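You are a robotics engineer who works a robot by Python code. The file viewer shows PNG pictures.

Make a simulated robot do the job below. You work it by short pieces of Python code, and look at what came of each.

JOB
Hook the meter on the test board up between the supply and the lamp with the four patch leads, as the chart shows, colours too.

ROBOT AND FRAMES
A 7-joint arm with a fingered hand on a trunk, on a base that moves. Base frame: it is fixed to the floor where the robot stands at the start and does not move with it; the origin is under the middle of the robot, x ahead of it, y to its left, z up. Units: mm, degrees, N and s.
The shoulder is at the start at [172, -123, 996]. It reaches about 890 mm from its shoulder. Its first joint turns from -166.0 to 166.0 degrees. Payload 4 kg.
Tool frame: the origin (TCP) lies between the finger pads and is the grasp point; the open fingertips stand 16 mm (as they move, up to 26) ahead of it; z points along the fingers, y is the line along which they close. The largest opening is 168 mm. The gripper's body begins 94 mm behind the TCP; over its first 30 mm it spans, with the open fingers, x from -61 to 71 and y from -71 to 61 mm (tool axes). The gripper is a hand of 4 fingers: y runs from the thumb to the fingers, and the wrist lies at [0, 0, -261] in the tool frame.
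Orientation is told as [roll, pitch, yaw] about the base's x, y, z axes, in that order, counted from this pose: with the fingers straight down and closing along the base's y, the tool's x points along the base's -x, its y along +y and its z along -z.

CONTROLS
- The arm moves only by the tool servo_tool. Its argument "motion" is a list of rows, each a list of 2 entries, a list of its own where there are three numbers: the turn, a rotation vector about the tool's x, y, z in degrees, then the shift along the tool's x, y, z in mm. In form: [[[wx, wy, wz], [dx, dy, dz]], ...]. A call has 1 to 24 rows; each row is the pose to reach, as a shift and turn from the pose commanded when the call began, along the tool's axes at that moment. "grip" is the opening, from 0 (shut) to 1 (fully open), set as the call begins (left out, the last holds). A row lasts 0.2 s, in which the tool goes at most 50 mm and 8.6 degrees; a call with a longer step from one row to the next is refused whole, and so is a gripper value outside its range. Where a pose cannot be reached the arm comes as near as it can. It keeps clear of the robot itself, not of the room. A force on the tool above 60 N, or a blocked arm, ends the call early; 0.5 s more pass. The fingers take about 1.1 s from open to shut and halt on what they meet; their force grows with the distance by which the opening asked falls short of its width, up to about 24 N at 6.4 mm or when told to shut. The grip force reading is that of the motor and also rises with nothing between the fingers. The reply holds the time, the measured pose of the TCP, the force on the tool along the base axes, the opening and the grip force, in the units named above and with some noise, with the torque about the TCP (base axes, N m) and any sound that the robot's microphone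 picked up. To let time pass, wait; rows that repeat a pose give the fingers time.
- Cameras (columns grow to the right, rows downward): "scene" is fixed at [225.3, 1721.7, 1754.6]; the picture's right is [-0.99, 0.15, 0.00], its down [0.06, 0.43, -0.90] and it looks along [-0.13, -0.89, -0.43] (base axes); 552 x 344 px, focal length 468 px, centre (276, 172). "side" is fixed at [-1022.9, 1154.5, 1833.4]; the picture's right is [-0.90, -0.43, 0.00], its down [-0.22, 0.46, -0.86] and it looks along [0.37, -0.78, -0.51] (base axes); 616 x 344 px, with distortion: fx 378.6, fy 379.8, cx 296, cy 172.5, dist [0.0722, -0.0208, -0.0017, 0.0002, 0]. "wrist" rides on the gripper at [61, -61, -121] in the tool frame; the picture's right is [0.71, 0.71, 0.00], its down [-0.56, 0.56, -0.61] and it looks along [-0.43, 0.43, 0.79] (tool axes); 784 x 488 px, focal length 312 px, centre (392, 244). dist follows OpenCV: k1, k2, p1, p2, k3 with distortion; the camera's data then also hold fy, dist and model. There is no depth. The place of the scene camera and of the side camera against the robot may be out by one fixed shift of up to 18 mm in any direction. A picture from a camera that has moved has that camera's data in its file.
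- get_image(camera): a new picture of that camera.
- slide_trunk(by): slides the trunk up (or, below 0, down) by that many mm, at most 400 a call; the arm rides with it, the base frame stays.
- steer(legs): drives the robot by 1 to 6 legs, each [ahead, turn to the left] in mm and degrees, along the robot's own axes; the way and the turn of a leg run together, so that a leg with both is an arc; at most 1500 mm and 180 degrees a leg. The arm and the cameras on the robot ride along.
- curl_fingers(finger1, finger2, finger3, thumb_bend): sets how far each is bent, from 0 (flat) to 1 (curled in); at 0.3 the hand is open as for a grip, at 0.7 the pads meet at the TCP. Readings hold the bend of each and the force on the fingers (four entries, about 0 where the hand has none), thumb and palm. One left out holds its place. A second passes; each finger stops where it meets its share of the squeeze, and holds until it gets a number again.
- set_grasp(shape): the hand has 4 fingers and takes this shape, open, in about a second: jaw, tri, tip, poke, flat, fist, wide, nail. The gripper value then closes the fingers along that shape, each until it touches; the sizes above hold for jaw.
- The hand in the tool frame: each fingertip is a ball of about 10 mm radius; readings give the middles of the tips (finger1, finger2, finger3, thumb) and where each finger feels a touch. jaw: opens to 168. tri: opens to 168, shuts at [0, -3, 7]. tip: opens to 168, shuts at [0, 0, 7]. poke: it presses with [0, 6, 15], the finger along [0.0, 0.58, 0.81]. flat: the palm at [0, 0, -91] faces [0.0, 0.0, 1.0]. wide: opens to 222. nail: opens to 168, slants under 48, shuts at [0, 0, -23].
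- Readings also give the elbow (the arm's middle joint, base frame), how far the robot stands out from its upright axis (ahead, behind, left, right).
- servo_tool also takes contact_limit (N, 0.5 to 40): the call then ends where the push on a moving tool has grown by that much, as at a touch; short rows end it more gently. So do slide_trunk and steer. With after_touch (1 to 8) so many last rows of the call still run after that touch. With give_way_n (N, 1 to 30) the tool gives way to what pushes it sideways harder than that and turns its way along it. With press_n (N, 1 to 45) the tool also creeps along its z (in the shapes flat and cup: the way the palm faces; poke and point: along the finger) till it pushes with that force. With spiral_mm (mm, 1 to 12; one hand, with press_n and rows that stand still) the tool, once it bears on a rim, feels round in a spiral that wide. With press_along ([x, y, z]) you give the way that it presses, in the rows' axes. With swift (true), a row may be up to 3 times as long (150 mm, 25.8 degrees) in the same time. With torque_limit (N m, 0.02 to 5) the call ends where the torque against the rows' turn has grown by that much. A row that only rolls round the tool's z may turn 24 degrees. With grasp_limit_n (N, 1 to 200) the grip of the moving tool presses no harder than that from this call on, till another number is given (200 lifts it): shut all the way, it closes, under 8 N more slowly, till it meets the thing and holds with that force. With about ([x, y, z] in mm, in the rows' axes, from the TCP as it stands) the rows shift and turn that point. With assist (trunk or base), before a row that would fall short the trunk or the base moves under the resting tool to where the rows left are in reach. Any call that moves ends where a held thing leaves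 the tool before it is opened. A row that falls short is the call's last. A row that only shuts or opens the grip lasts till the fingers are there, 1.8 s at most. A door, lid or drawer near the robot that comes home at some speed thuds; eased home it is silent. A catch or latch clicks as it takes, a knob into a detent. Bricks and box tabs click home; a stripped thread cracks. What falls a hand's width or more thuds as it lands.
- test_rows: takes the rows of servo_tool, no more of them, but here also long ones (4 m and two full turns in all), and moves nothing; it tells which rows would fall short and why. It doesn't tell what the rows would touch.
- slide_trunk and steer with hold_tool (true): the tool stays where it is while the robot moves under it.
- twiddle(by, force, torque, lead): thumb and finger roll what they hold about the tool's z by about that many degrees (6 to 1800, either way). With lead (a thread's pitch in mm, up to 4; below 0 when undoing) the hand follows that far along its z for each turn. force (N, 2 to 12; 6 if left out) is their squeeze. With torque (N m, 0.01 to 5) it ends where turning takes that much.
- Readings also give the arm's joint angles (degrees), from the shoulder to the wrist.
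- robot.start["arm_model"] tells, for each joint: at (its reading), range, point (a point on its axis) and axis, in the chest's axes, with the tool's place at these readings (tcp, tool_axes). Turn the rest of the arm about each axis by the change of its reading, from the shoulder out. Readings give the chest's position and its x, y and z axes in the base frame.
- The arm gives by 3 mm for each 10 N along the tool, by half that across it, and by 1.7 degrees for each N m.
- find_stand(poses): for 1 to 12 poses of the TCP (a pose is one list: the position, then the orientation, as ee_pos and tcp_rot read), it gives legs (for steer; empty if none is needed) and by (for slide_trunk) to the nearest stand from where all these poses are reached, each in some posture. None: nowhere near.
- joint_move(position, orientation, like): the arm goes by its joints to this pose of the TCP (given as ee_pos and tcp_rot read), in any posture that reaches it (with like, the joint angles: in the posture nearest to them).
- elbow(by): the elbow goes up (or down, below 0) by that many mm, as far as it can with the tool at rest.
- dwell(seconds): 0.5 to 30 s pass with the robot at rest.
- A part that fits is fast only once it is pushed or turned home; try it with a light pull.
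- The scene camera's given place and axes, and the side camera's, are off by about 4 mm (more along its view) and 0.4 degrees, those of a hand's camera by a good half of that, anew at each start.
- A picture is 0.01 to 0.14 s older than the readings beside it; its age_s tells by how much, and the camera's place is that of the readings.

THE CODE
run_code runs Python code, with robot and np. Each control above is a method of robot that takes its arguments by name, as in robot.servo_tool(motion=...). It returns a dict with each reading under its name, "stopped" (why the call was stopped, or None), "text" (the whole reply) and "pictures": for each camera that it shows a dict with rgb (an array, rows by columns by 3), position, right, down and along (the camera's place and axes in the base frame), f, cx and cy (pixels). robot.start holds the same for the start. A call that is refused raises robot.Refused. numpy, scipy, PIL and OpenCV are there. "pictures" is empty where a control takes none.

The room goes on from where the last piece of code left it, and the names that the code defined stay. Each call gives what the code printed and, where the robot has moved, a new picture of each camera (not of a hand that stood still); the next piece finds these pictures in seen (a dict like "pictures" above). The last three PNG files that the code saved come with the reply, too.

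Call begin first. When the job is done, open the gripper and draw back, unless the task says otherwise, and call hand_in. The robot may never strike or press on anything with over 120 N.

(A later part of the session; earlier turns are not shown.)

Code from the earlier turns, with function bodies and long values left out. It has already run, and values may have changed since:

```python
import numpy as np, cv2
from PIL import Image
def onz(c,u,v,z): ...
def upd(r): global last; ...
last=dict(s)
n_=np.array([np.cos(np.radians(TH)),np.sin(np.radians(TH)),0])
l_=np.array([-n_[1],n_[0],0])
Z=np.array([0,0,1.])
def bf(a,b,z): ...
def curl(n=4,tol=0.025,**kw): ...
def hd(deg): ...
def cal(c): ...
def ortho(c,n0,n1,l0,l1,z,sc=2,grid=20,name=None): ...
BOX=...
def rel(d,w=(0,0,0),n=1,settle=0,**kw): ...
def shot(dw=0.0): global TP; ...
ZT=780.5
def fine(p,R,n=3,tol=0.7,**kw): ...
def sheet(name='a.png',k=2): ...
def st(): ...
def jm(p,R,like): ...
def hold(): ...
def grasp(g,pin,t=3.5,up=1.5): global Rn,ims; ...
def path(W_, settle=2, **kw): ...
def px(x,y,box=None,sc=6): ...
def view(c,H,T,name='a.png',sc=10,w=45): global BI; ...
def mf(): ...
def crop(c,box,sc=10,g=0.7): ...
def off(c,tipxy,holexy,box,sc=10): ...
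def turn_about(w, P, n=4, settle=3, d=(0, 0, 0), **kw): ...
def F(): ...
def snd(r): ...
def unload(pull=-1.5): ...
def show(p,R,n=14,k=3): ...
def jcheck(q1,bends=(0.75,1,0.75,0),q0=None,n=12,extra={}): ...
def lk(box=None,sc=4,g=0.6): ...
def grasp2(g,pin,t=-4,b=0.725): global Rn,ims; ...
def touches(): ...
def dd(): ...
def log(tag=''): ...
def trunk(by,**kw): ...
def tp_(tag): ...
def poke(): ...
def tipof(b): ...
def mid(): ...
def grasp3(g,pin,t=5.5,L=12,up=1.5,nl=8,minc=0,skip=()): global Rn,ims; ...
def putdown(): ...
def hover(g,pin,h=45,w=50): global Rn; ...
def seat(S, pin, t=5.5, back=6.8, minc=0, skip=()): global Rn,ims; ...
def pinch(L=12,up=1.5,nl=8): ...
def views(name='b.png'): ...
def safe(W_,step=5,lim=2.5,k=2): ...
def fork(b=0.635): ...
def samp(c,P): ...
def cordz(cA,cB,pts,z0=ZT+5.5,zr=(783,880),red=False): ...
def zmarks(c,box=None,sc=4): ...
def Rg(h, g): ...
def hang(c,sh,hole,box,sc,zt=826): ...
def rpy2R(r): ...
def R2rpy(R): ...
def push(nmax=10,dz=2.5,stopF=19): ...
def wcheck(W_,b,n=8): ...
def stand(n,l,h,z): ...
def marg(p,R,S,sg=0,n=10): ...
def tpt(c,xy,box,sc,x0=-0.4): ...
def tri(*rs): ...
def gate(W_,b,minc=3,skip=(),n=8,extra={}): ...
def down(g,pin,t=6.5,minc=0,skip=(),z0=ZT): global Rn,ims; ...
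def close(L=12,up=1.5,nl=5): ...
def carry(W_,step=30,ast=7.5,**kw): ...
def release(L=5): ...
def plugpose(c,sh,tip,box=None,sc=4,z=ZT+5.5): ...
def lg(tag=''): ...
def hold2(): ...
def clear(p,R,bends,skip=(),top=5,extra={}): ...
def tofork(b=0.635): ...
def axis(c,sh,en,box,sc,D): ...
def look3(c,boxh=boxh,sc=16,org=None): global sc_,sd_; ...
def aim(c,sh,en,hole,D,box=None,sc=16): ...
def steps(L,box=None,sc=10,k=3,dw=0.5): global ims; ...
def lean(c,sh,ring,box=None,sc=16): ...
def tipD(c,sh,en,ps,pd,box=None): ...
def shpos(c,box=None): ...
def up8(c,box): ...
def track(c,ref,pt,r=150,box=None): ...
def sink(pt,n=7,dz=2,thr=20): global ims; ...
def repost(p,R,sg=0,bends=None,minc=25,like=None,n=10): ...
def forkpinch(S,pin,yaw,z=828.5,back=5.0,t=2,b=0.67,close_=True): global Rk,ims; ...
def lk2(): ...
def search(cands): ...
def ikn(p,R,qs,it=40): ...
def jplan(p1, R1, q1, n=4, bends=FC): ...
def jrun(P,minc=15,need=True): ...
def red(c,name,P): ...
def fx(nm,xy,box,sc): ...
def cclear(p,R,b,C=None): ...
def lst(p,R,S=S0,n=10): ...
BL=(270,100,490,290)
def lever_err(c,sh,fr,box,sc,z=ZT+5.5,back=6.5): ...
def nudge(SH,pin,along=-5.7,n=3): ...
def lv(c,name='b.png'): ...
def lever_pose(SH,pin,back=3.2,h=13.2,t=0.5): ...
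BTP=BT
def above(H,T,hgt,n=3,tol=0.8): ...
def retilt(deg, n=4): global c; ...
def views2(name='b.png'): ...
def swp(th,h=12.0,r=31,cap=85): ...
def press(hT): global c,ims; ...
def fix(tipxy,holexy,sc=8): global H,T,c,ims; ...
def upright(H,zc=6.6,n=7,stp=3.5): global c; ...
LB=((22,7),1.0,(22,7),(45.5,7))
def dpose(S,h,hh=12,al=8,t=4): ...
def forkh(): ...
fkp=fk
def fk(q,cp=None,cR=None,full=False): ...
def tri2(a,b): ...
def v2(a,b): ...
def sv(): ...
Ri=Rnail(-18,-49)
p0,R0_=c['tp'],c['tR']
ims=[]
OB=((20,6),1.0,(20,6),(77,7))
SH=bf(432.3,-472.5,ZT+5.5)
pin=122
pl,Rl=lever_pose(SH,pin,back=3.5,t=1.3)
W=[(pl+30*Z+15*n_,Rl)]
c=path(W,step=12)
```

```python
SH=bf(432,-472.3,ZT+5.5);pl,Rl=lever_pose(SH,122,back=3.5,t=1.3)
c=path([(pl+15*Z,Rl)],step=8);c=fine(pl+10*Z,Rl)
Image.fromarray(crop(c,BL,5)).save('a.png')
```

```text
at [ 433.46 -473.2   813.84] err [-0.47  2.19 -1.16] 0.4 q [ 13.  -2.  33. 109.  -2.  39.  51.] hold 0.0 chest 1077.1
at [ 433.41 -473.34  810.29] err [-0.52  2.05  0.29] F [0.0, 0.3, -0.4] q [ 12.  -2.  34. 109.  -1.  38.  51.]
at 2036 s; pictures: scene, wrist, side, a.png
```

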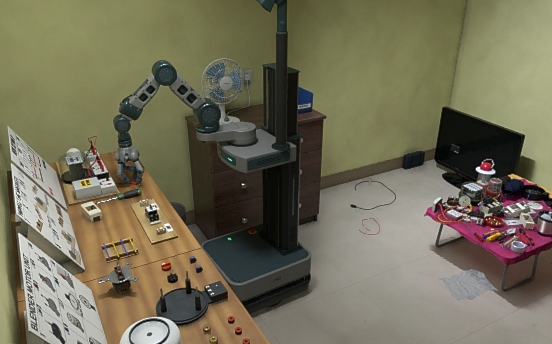

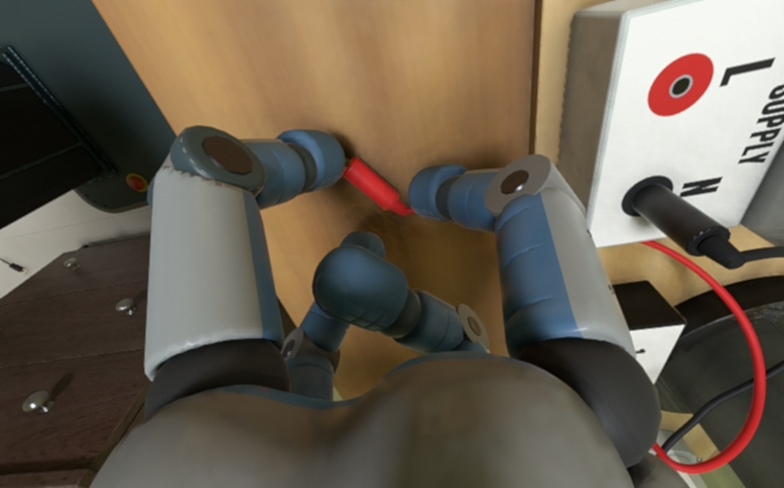

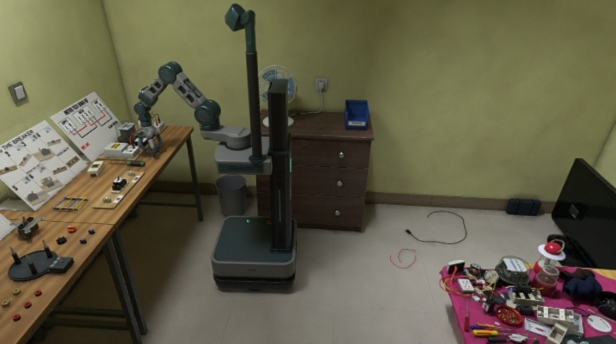

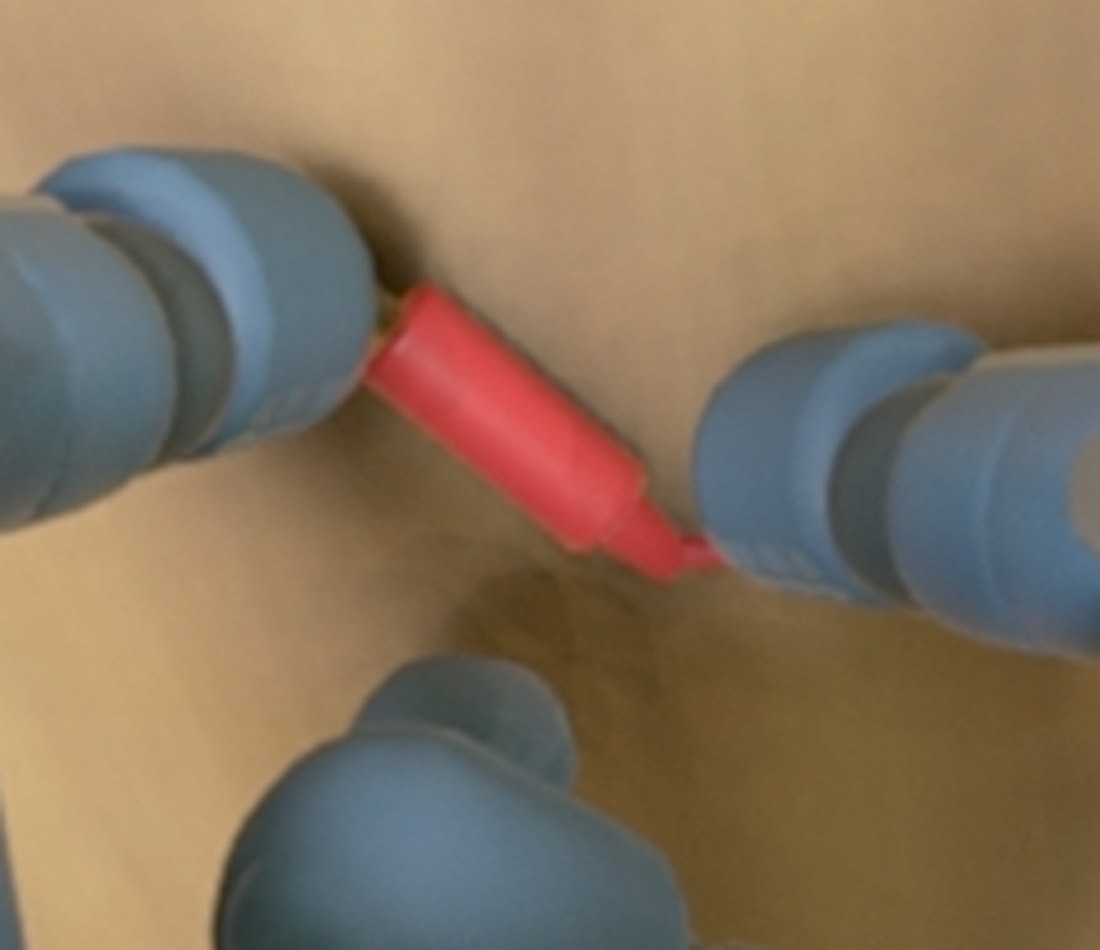

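```python
SH,pin=lever_err(c,(612,512),(397,330),BL,5)
hT=nudge(SH,pin,along=-3.2,n=4)
press(hT);st()
```

```text
shoulder [ 431.6 -470.4  786. ] heading 123.0 len 30.1 hand heading 121.8
fork along -3.5 across 0.1 h 24.0 | thumb from face 12.2 across -1.2 h 23.7
  err along 0.3 across 1.2 h 23.7
  err along 1.7 across 0.1 h 23.4
  err along 0.4 across 0.4 h 21.9
thumb h 18.6 fork h 18.8 None [ 0.2  0.3 -0.8] [0.1, 0.0, 0.0, 0.0, 0.1] [  0.3 -45.5   7.1]
thumb h 16.9 fork h 17.3 None [0.  0.4 0. ] [0.0, 0.1, 0.0, 0.1, 0.0] [  0.3 -45.5   7.1]
thumb h 16.5 fork h 16.7 None [ 0.   0.6 -0.2] [0.1, 0.0, 0.0, 0.1, 0.2] [  0.3 -45.5   7.1]
thumb h 14.2 fork h 14.5 None [ 0.  -0.5 -0.1] [0.0, 0.0, 0.0, 0.0, 0.1] [  0.3 -45.5   7.1]
thumb h 15.0 fork h 15.2 None [-0.1  0.5  0. ] [0.0, 0.0, 0.1, 0.1, 0.2] [  0.3 -45.5   7.1]
thumb h 11.9 fork h 12.1 None [-0.5 -0.1  0.9] [0.1, 0.0, 0.0, 0.1, 0.2] [  0.3 -45.5   7.1]
  tips [[21.9, 0.0, 6.0], [0.3, -23.7, -51.9], [-22.0, 0.4, 5.6], [0.3, -45.5, 7.1]] ff [0.1, 0.0, 0.0, 0.1, 0.2] gf 0.5 F [-0.4, -0.3, 0.9] None 
  touch
at 2041 s; pictures: scene, wrist, side, a.png, b.png
```

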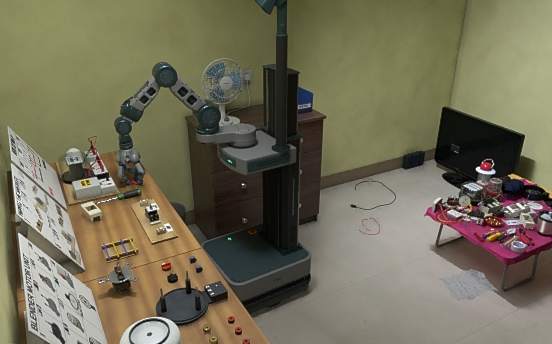

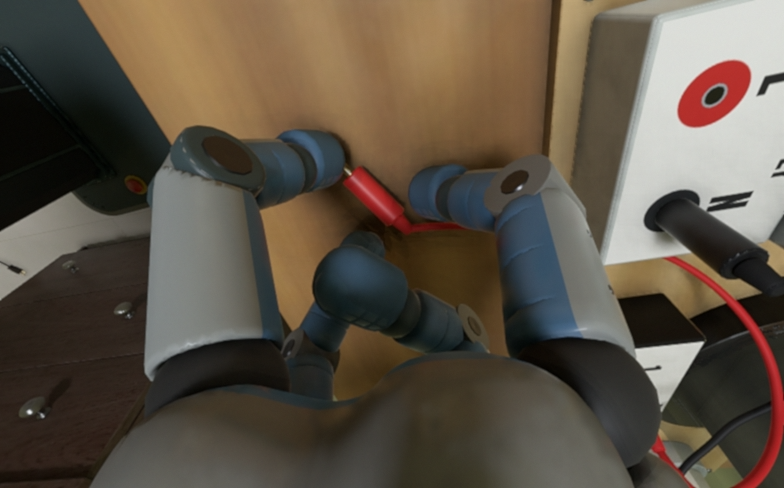

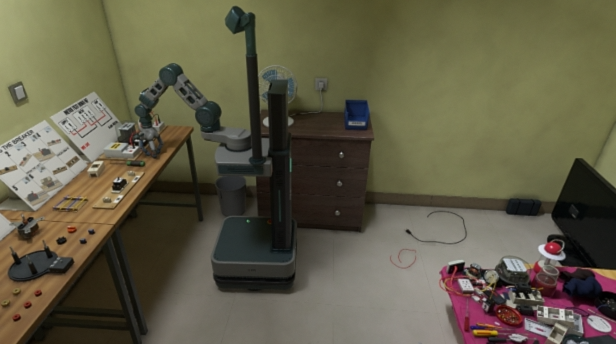

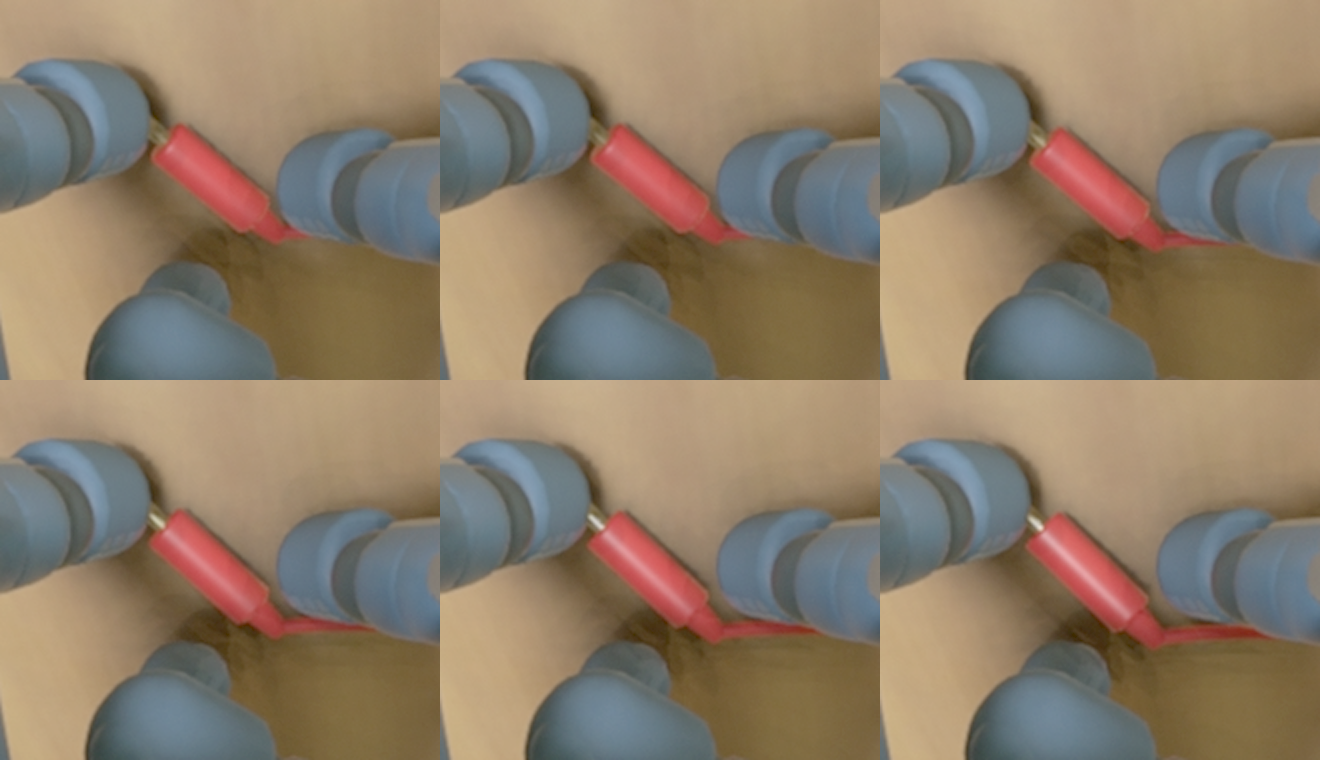

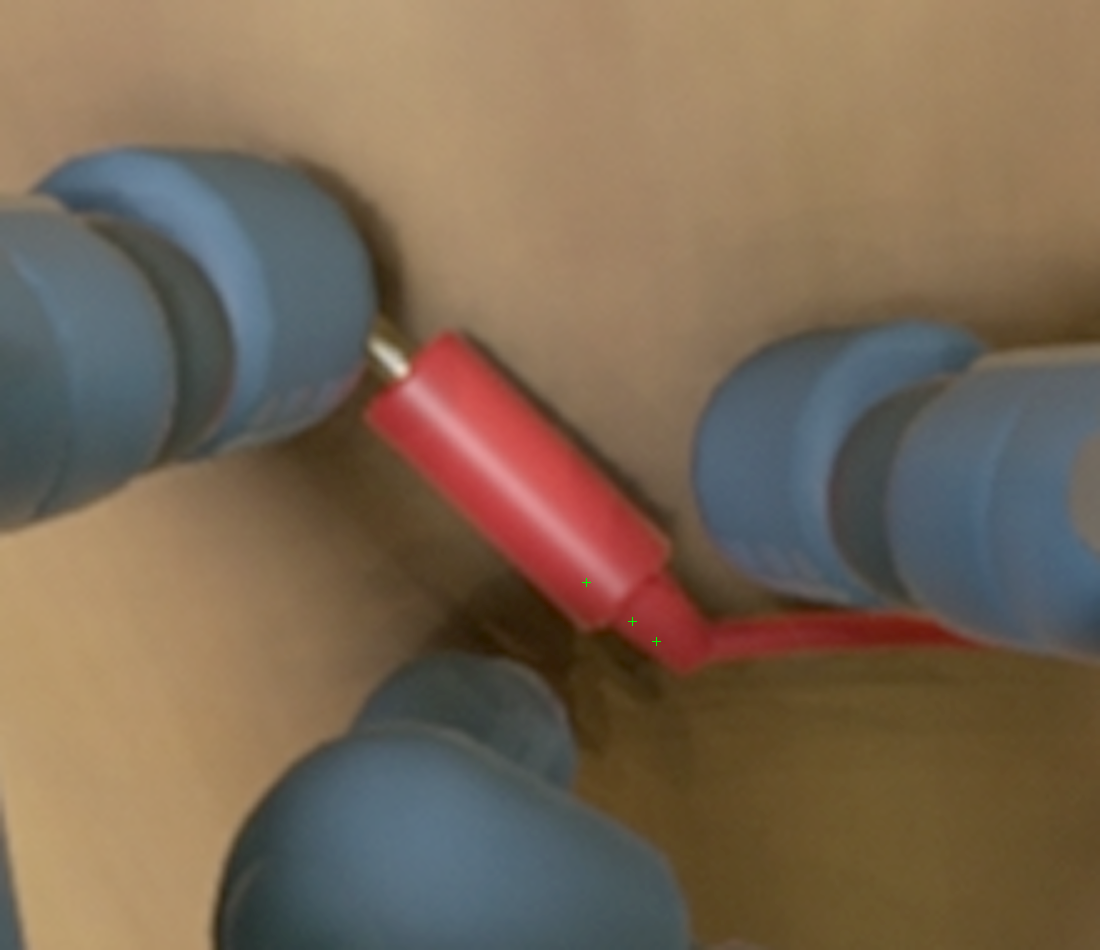

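```python
for k in range(3):
    r=trunk(-0.9,contact_limit=2.2);c=shot();t=np.array(last['fingertips']);print('thumb h %.1f'%((c['tp']+c['tR']@t[3])[2]-ZT),r['stopped'],F(),last['finger forces'][:5])
    if max(last['finger forces'][:5])>0.6:break
st();lv(c)
for h in (8,11,13):
    P_=onz(cal(c),*px(628,588,BL,5),ZT+h);print(h,(c['tR'].T@(P_-c['tp'])).round(1))
```

```text
thumb h 12.5 None [-0.9 -0.3  0.7] [0.0, 0.0, 0.1, 0.1, 1.2]
  tips [[21.9, 0.0, 6.0], [0.3, -23.7, -51.9], [-22.0, 0.4, 5.6], [-0.1, -46.9, 7.3]] ff [0.0, 0.0, 0.1, 0.1, 1.2] gf 0.0 F [-0.7, -0.6, 0.7] None 
  touch [-, -, -, [1.1, -48.6, 17.3]]
8 [ 0.5 -1.  10.7]
11 [ 1.8 -2.4  7.8]
13 [ 2.7 -3.3  5.8]
at 2041 s; pictures: scene, wrist, side, b.png
```

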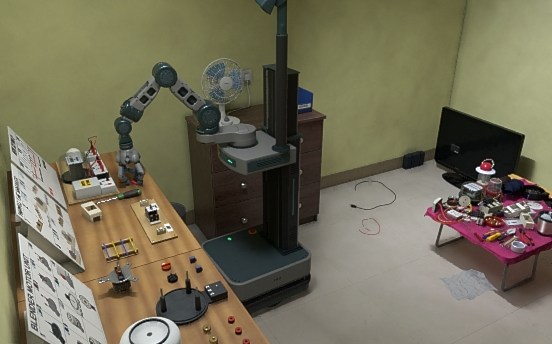

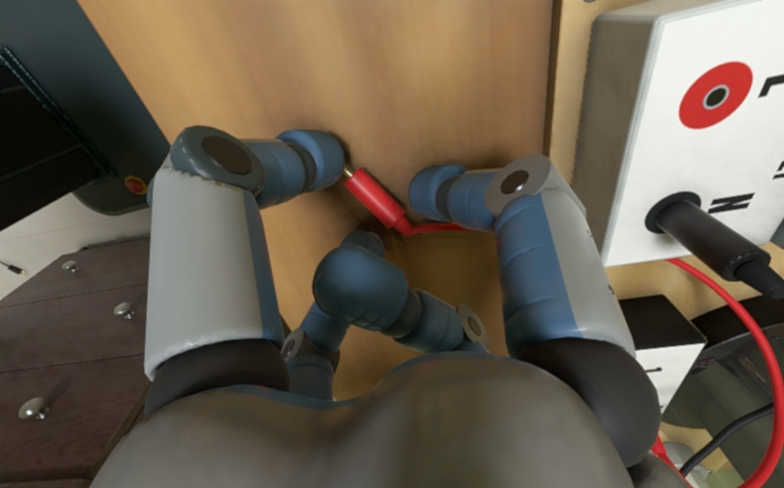

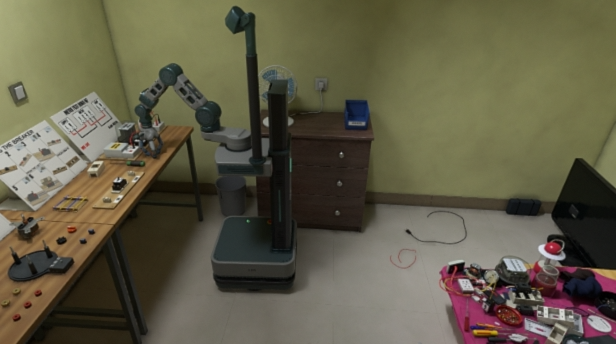

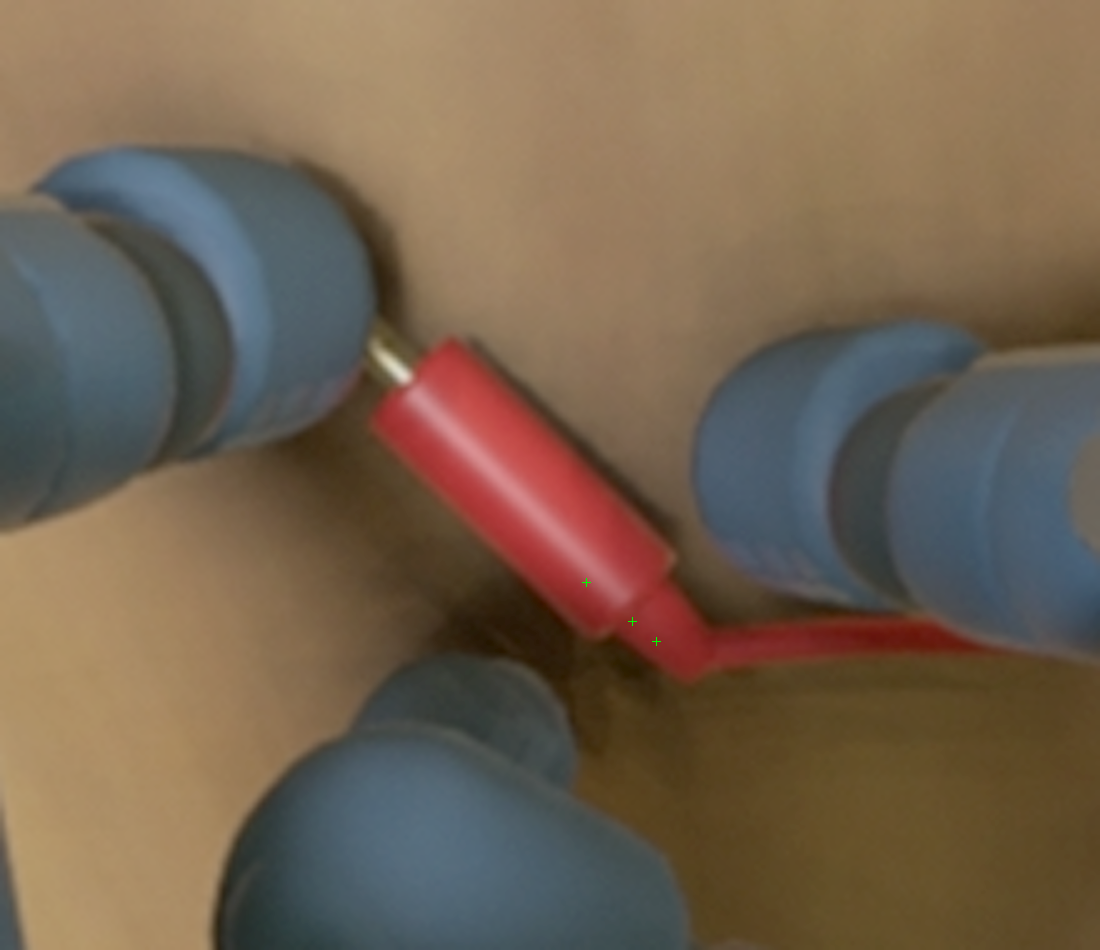

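```python
trunk(10);c=shot(0.5);Image.fromarray(crop(c,BL,5)).save('a.png')
```

```text
at 2043 s; pictures: scene, wrist, side, a.png
```

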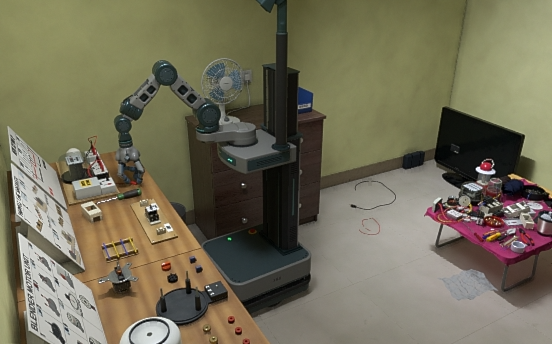

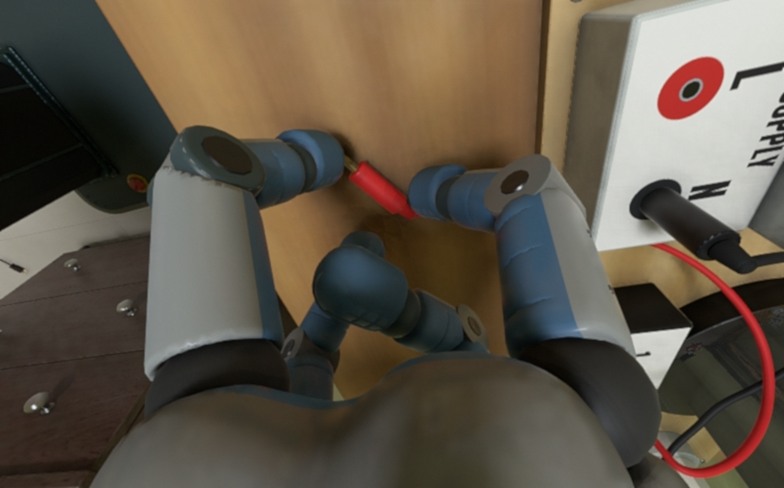

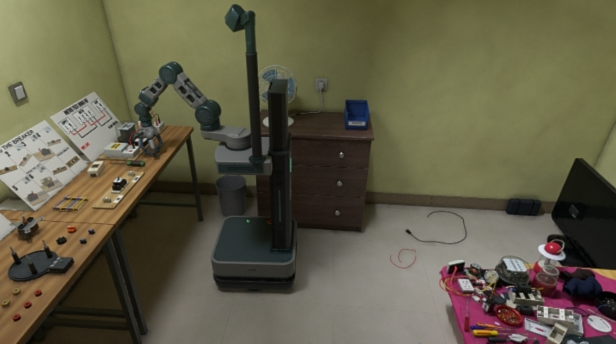

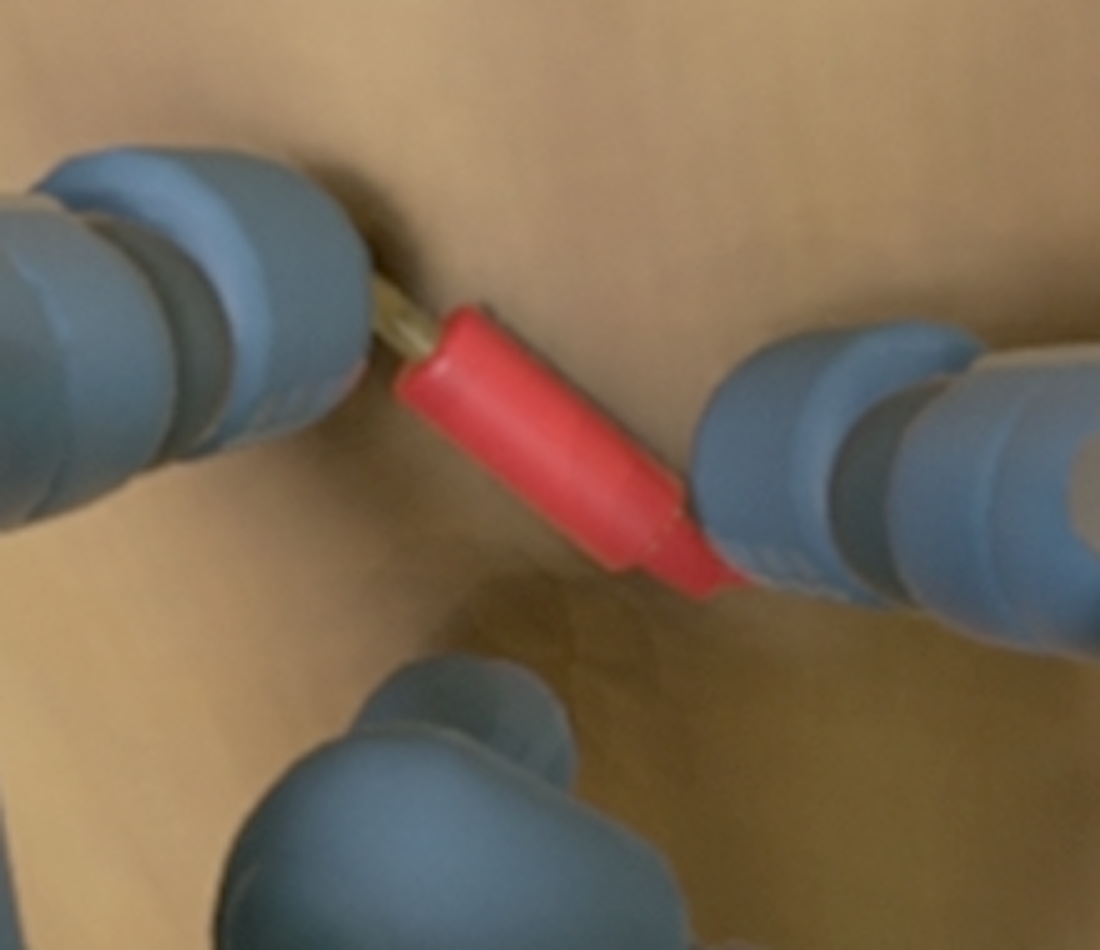

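```python
SH,pin=lever_err(c,(650,528),(438,345),BL,5)
s_=c['tR'].T@(SH-c['tp']);print('shoulder in tool',s_.round(1))
d=c['tR']@np.array([s_[0]-0.3,s_[1]+4.0,0]);d[2]=0;rel(d,n=1,settle=3)
c=shot();Image.fromarray(crop(c,BL,5)).save('c.png')
t=np.array(last['fingertips']);hT=np.mean([(lambda c:(c['tp']+c['tR']@t[3])[2]-ZT)(shot()) for i in range(3)]);print(hT)
press(hT);st()
```

```text
shoulder [ 436.  -471.4  786. ] heading 122.6 len 29.8 hand heading 121.8
fork along -0.2 across 2.8 h 21.1 | thumb from face 16.5 across 1.3 h 21.1
shoulder in tool [ 2.7  0.3 21.5]
22.48321184788574
thumb h 17.2 fork h 17.3 None [ 0.3  0.3 -0.1] [0.1, 0.1, 0.0, 0.0, 0.0] [  0.7 -46.5   6.9]
thumb h 16.9 fork h 16.9 None [-0.3 -0.5  0.6] [0.1, 0.0, 0.0, 0.0, 0.1] [  0.7 -46.5   6.9]
thumb h 15.9 fork h 15.9 None [-0.4  0.9  0.2] [0.1, 0.0, 0.0, 0.0, 0.1] [  0.7 -46.5   6.9]
thumb h 14.2 fork h 14.3 None [ 1.1  0.2 -0.5] [0.1, 0.0, 0.1, 0.0, 0.1] [  0.7 -46.5   6.9]
thumb h 14.2 fork h 14.3 stop [0.7 0.4 0.7] [0.1, 0.0, 0.0, 0.0, 0.7] [  0.3 -44.6   7. ]
thumb h 13.5 fork h 14.9 stop [-0.6 -0.1  3. ] [0.0, 0.0, 0.1, 0.1, 2.4] [  0.6 -44.2   8.4]
  tips [[21.9, 0.0, 6.0], [0.3, -23.7, -51.9], [-22.0, 0.4, 5.6], [0.6, -44.2, 8.4]] ff [0.0, 0.0, 0.1, 0.1, 2.4] gf 0.8 F [-0.5, -0.3, 3.0] None 
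  touch [-, -, -, [-1.5, -47.8, 18.5]]
at 2049 s; pictures: scene, wrist, side, c.png, a.png, b.png
```

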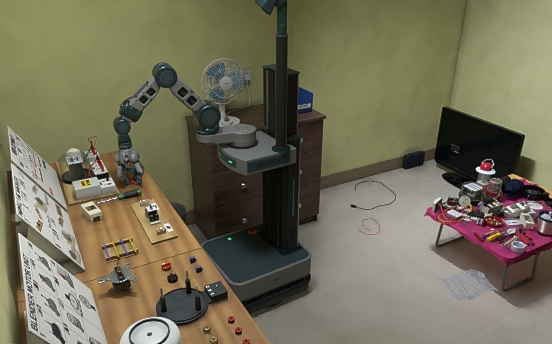

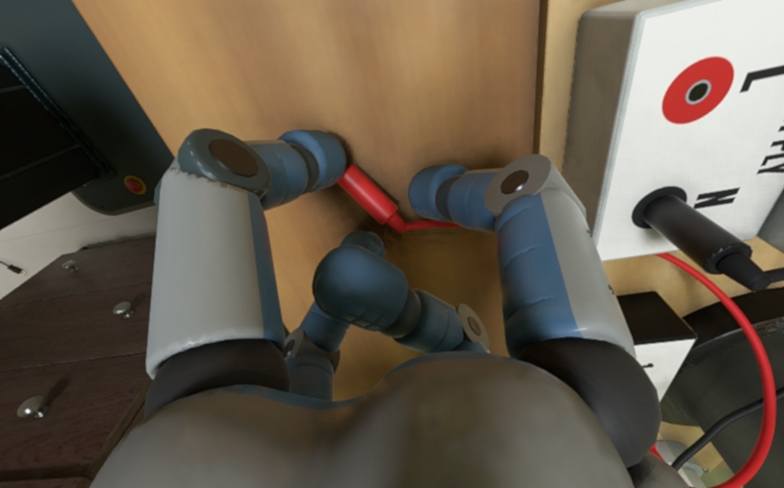

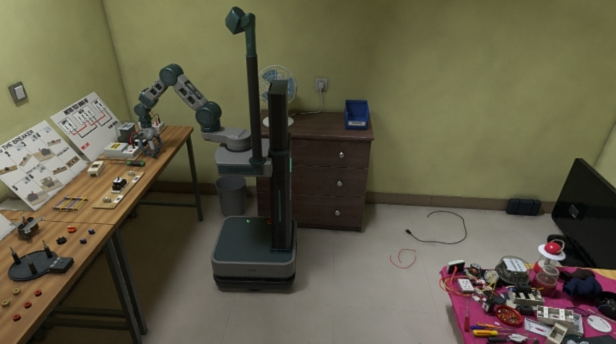

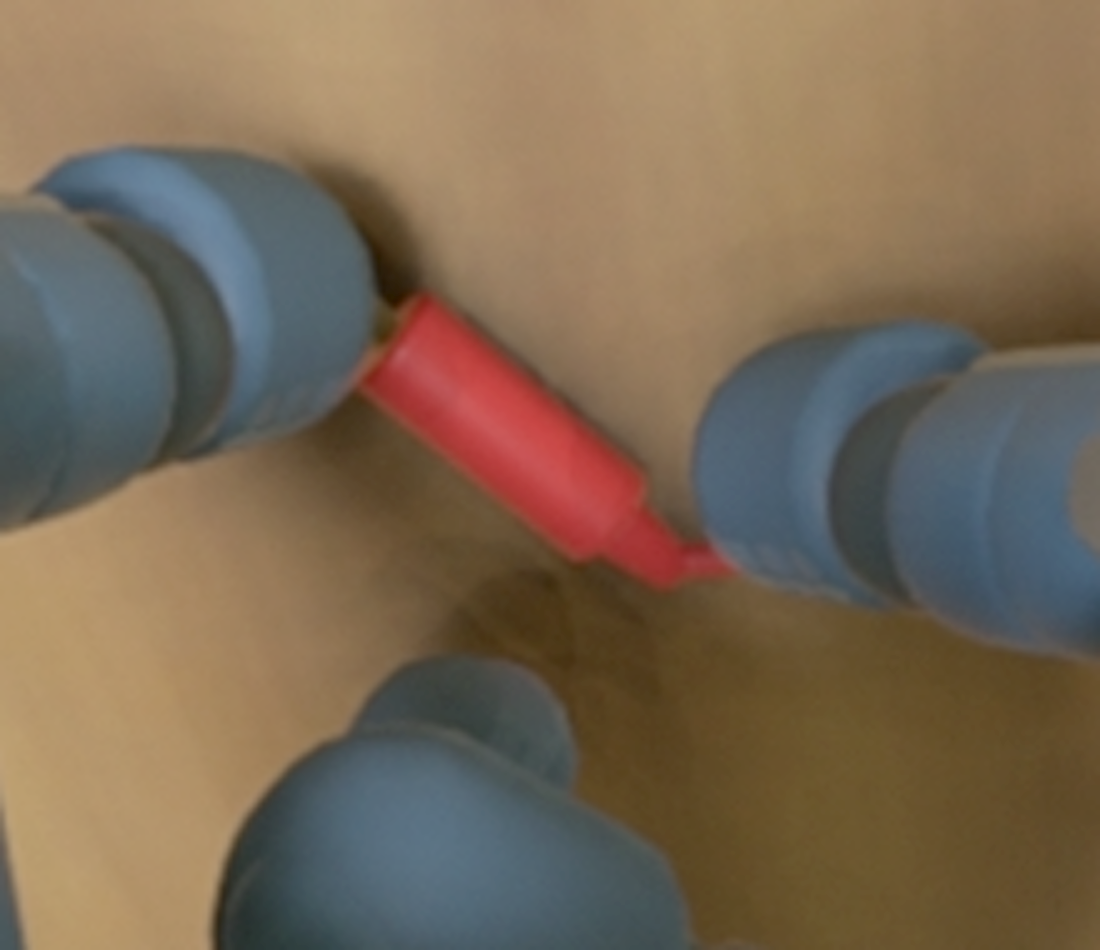

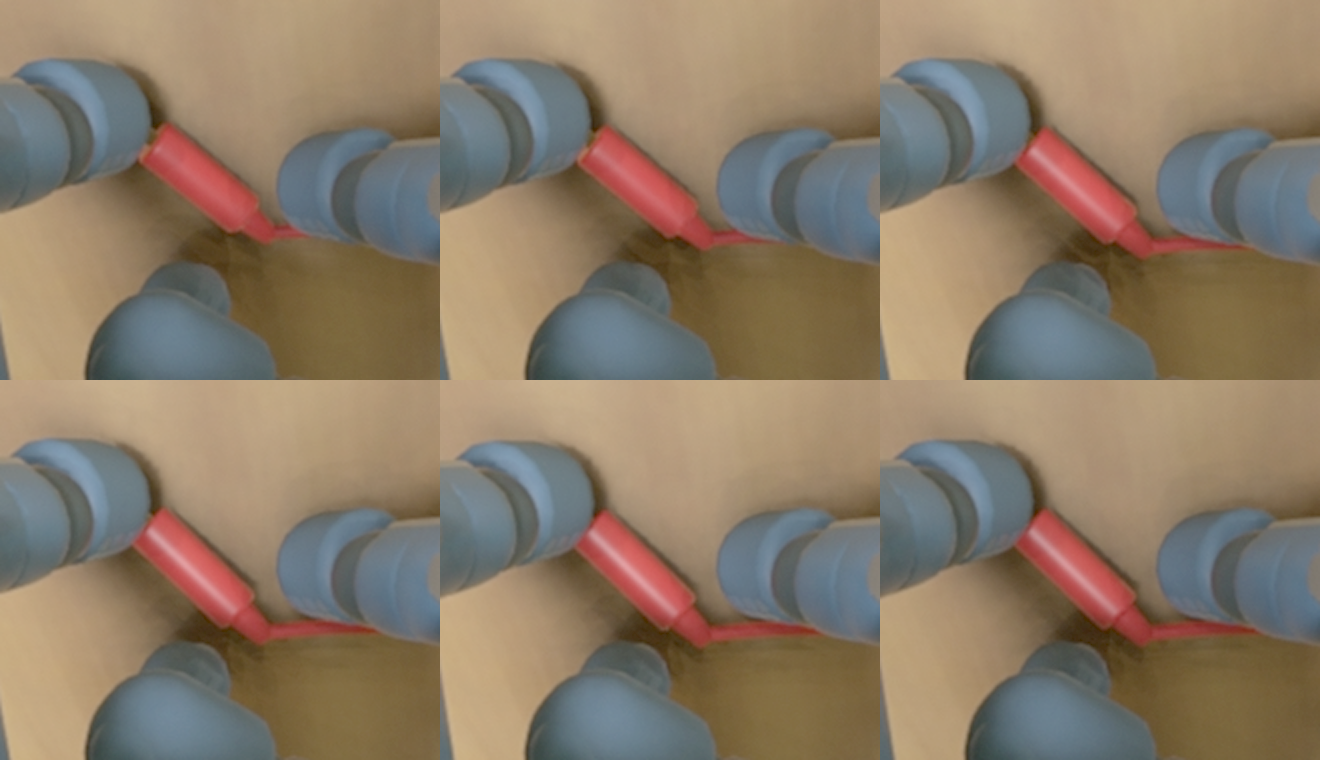

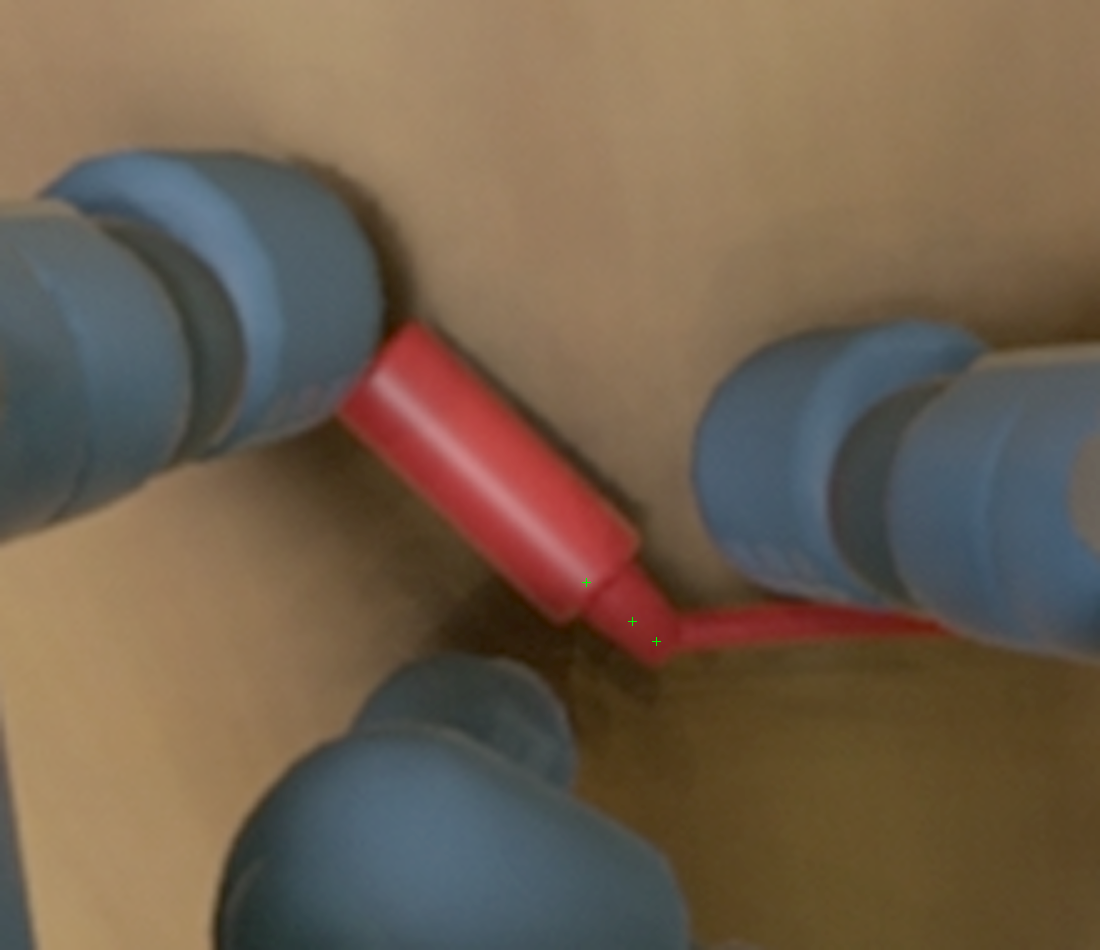

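```python
ims=[]
for b in (0.67,0.695,0.72):
    upd(robot.curl_fingers(finger1=b,finger3=b));st()
ims.append(crop(shot(),BL,3))
if hold()>3:
    r=trunk(12);st();ims.append(crop(shot(),BL,3))
    r=rel(25*Z+3*n_-3*l_,n=4,settle=1);st();ims.append(crop(shot(),BL,3))
sheet(k=3);views()
```

```text
tips [[15.5, -0.3, 6.8], [0.3, -23.7, -51.9], [-16.6, 0.0, 6.0], [-0.2, -44.9, 6.8]] ff [0.0, 0.1, 0.0, 0.0, 2.4] gf 1.2 F [-0.5, 0.8, 3.2] [-0.05, 0.18, 0.54] 
  touch [-, -, -, [-0.9, -48.2, 18.2]]
  tips [[12.4, -0.1, 6.5], [0.3, -23.7, -51.9], [-11.1, 0.4, 6.9], [0.3, -44.5, 8.6]] ff [1.0, 0.1, 1.4, 0.0, 4.1] gf 3.0 F [0.3, 1.5, 5.0] [-0.2, 0.24, 1.96] 
  touch [[4.5, -2.9, 6.6], -, [-3.9, -5.4, 8.0], [-0.7, -47.6, 18.6]]
  tips [[11.7, -0.4, 7.5], [0.3, -23.7, -51.9], [-9.0, -0.7, 5.8], [0.4, -45.0, 6.8]] ff [6.6, 0.0, 7.1, 0.1, 1.7] gf 7.3 F [0.0, -0.5, 2.4] [0.36, -0.07, 1.81] 
  touch [[5.3, -0.6, 7.7], -, [-2.2, -2.1, 6.7], [0.1, -47.8, 17.3]]
  tips [[10.5, 0.6, 7.7], [0.3, -23.7, -51.9], [-9.4, -0.6, 6.4], [0.4, -45.0, 6.8]] ff [6.5, 0.1, 6.7, 0.0, 0.0] gf 6.9 F [-0.4, -0.4, -0.9] None 
  touch [[2.9, -1.2, 7.1], -, [-2.1, -0.2, 7.7], -]
  tips [[10.5, 0.6, 7.7], [0.3, -23.7, -51.9], [-9.4, -0.6, 6.4], [0.4, -45.0, 6.8]] ff [6.9, 0.0, 7.0, 0.1, 0.0] gf 6.8 F [-0.4, 0.7, -1.2] None 
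  touch [[3.2, 0.0, 7.2], -, [-2.7, -1.8, 7.1], -]
at 2055 s; pictures: scene, wrist, side, a.png, b.png
```

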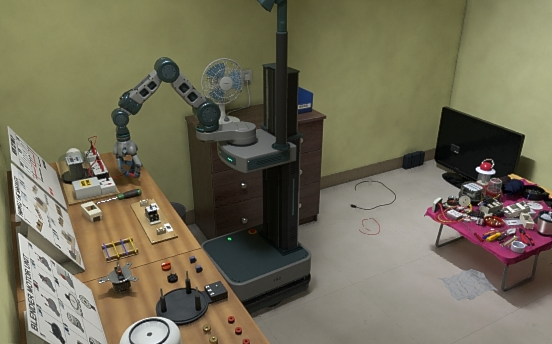

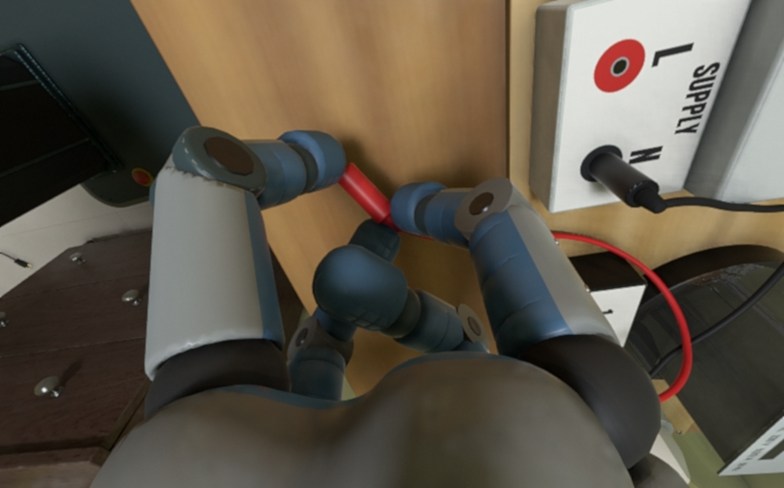

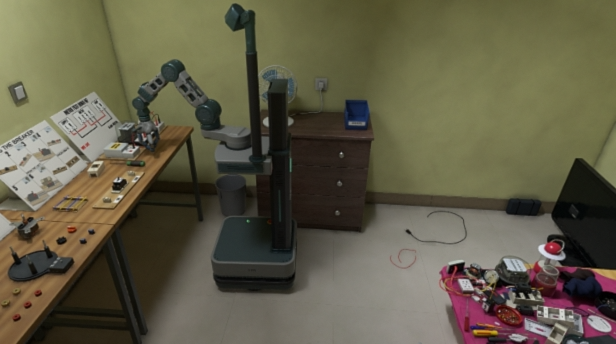

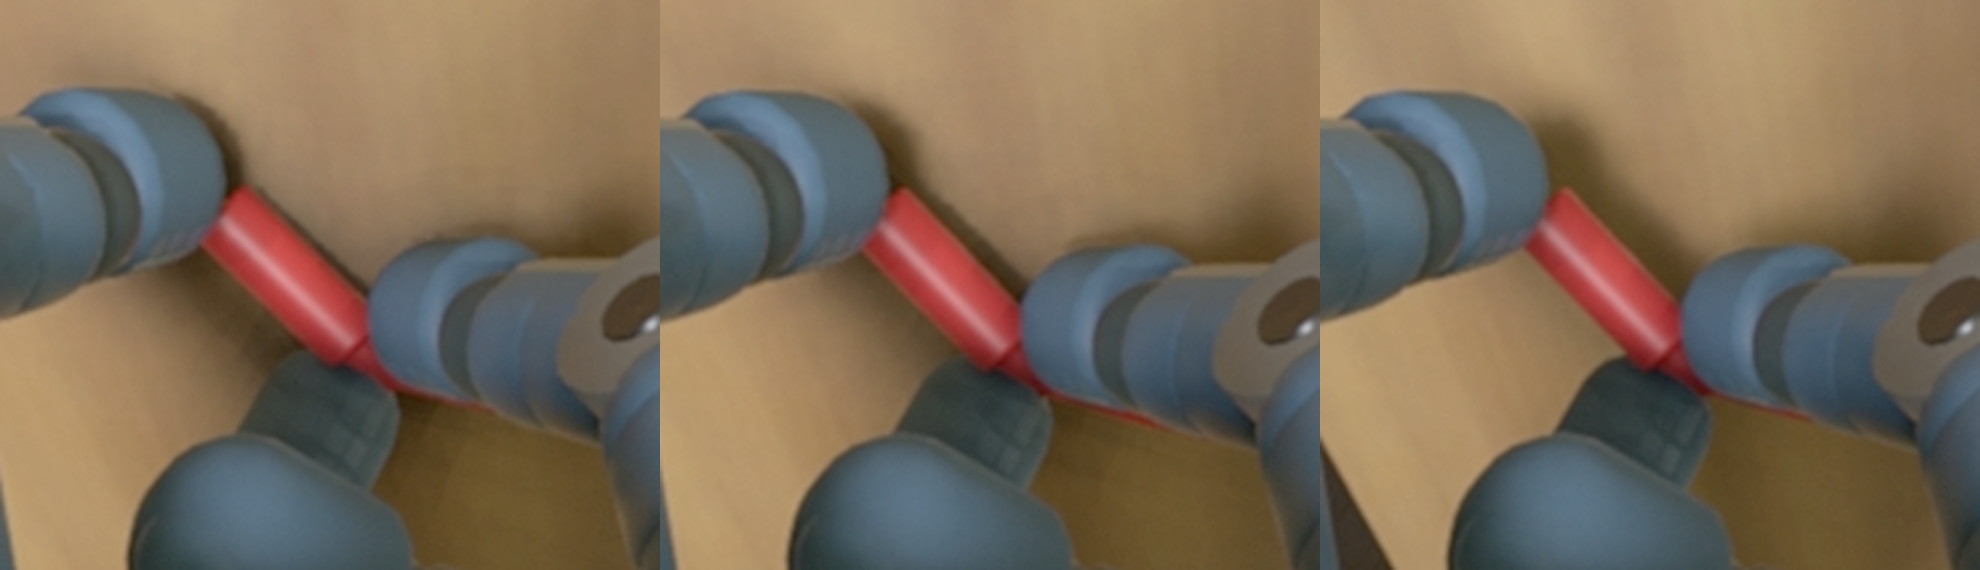

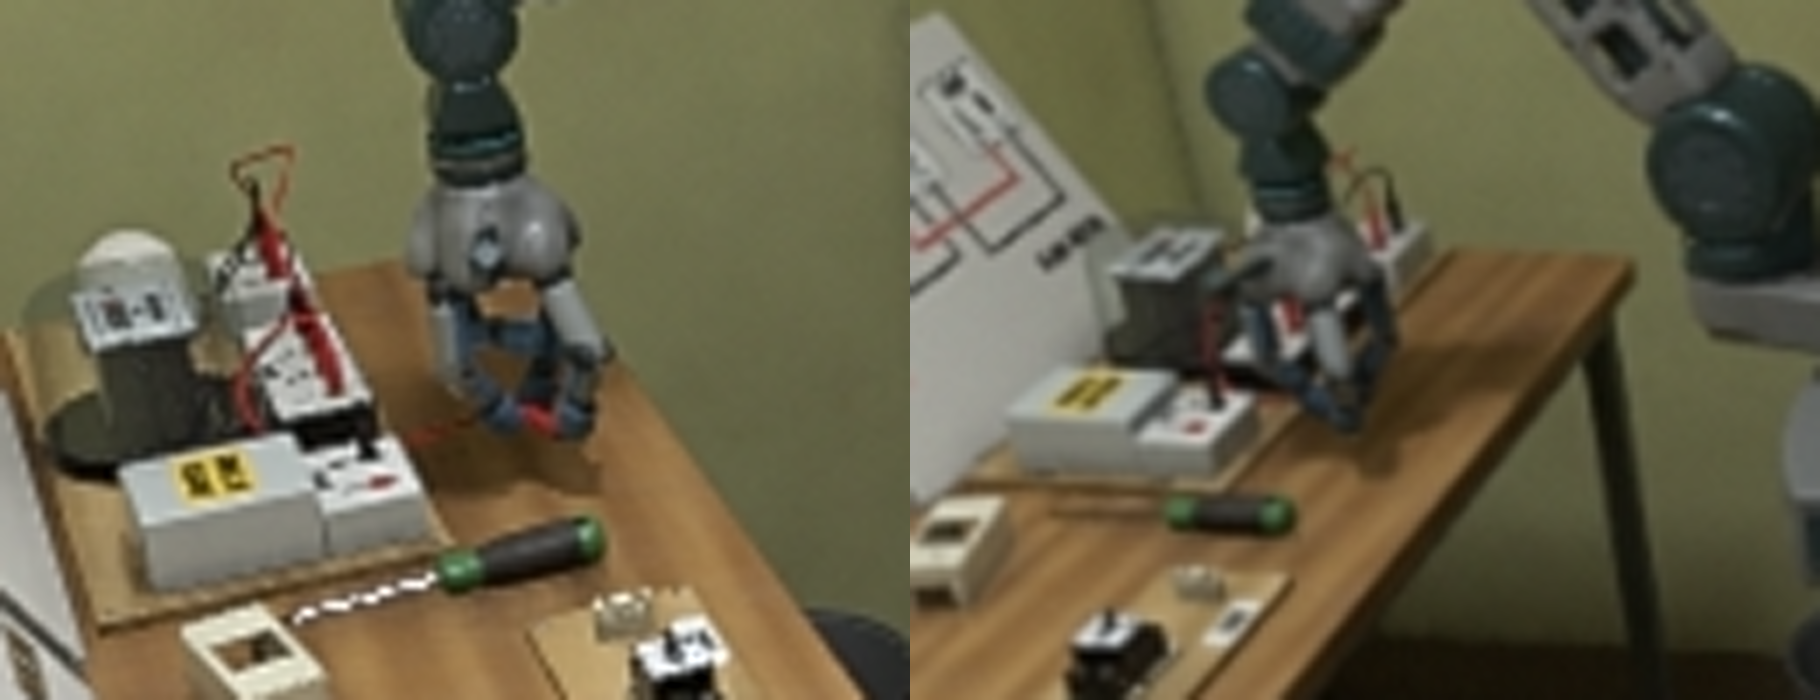

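```python
W=[fkp(440,-468,900,-55,0)];gate(W,((10,6),1.0,(10,6),(45,7)),10);c=path(W,step=10);st()
ims=[crop(c,BL,3)]
upd(robot.curl_fingers(thumb_bend=0.58));st();ims.append(crop(shot(),BL,3))
curl(thumb_bend=0.32);curl(thumb_bend=0.32);st()
c=shot();ims.append(crop(c,BL,3));sheet(k=3);Image.fromarray(crop(c,BTP,8)).save('c.png');views()
```

```text
(42.3, 'pSN', 'f1dist1.0') every row is in reach
at [ 443.59 -468.33  905.72] err [ 3.59 -0.33 -0.78] 0.5 q [ 14.  -7.  22. 104.  -1.  54.  50.] hold 6.8 chest 1078.3
  tips [[10.5, 0.6, 7.7], [0.3, -23.7, -51.9], [-9.4, -0.6, 6.4], [0.4, -45.0, 6.8]] ff [6.8, 0.0, 7.0, 0.0, 0.0] gf 6.7 F [0.8, -0.3, -0.1] [-0.44, -0.15, 0.12] 
  touch [[2.4, -0.6, 7.5], -, [-3.2, -2.1, 7.2], -]
  tips [[11.1, 0.3, 7.0], [0.3, -23.7, -51.9], [-8.7, -0.8, 6.1], [0.0, -36.7, 7.0]] ff [7.1, 0.0, 7.4, 0.0, 0.3] gf 7.1 F [0.5, 0.2, 0.5] [0.37, -0.06, -0.5] 
  touch [[4.2, -0.9, 7.0], -, [-1.7, -1.1, 7.0], -]
fingers gap 74.7 bend [0.69, 1.0, 0.7, 0.32] tips [[11.1, 0.3, 7.0], [0.3, -23.7, -51.9], [-8.7, -0.8, 6.1], [-0.6, -89.0, 5.9]] gf 7.0 [7.2, 0.0, 7.3, 0.0, 0.1, 0.0]
fingers gap 74.9 bend [0.69, 1.0, 0.7, 0.32] tips [[11.1, 0.3, 7.0], [0.3, -23.7, -51.9], [-8.7, -0.8, 6.1], [-0.6, -89.0, 5.9]] gf 7.0 [7.3, 0.0, 7.3, 0.0, 0.0, 0.1]
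  tips [[11.1, 0.3, 7.0], [0.3, -23.7, -51.9], [-8.7, -0.8, 6.1], [-0.6, -89.0, 5.9]] ff [7.3, 0.0, 7.3, 0.0, 0.0] gf 7.0 F [-0.3, 0.0, 0.2] [-0.14, -0.15, 0.0] 
  touch [[4.0, -1.0, 6.8], -, [-2.1, -1.1, 6.8], -]
at 2060 s; pictures: scene, wrist, side, a.png, c.png, b.png
```

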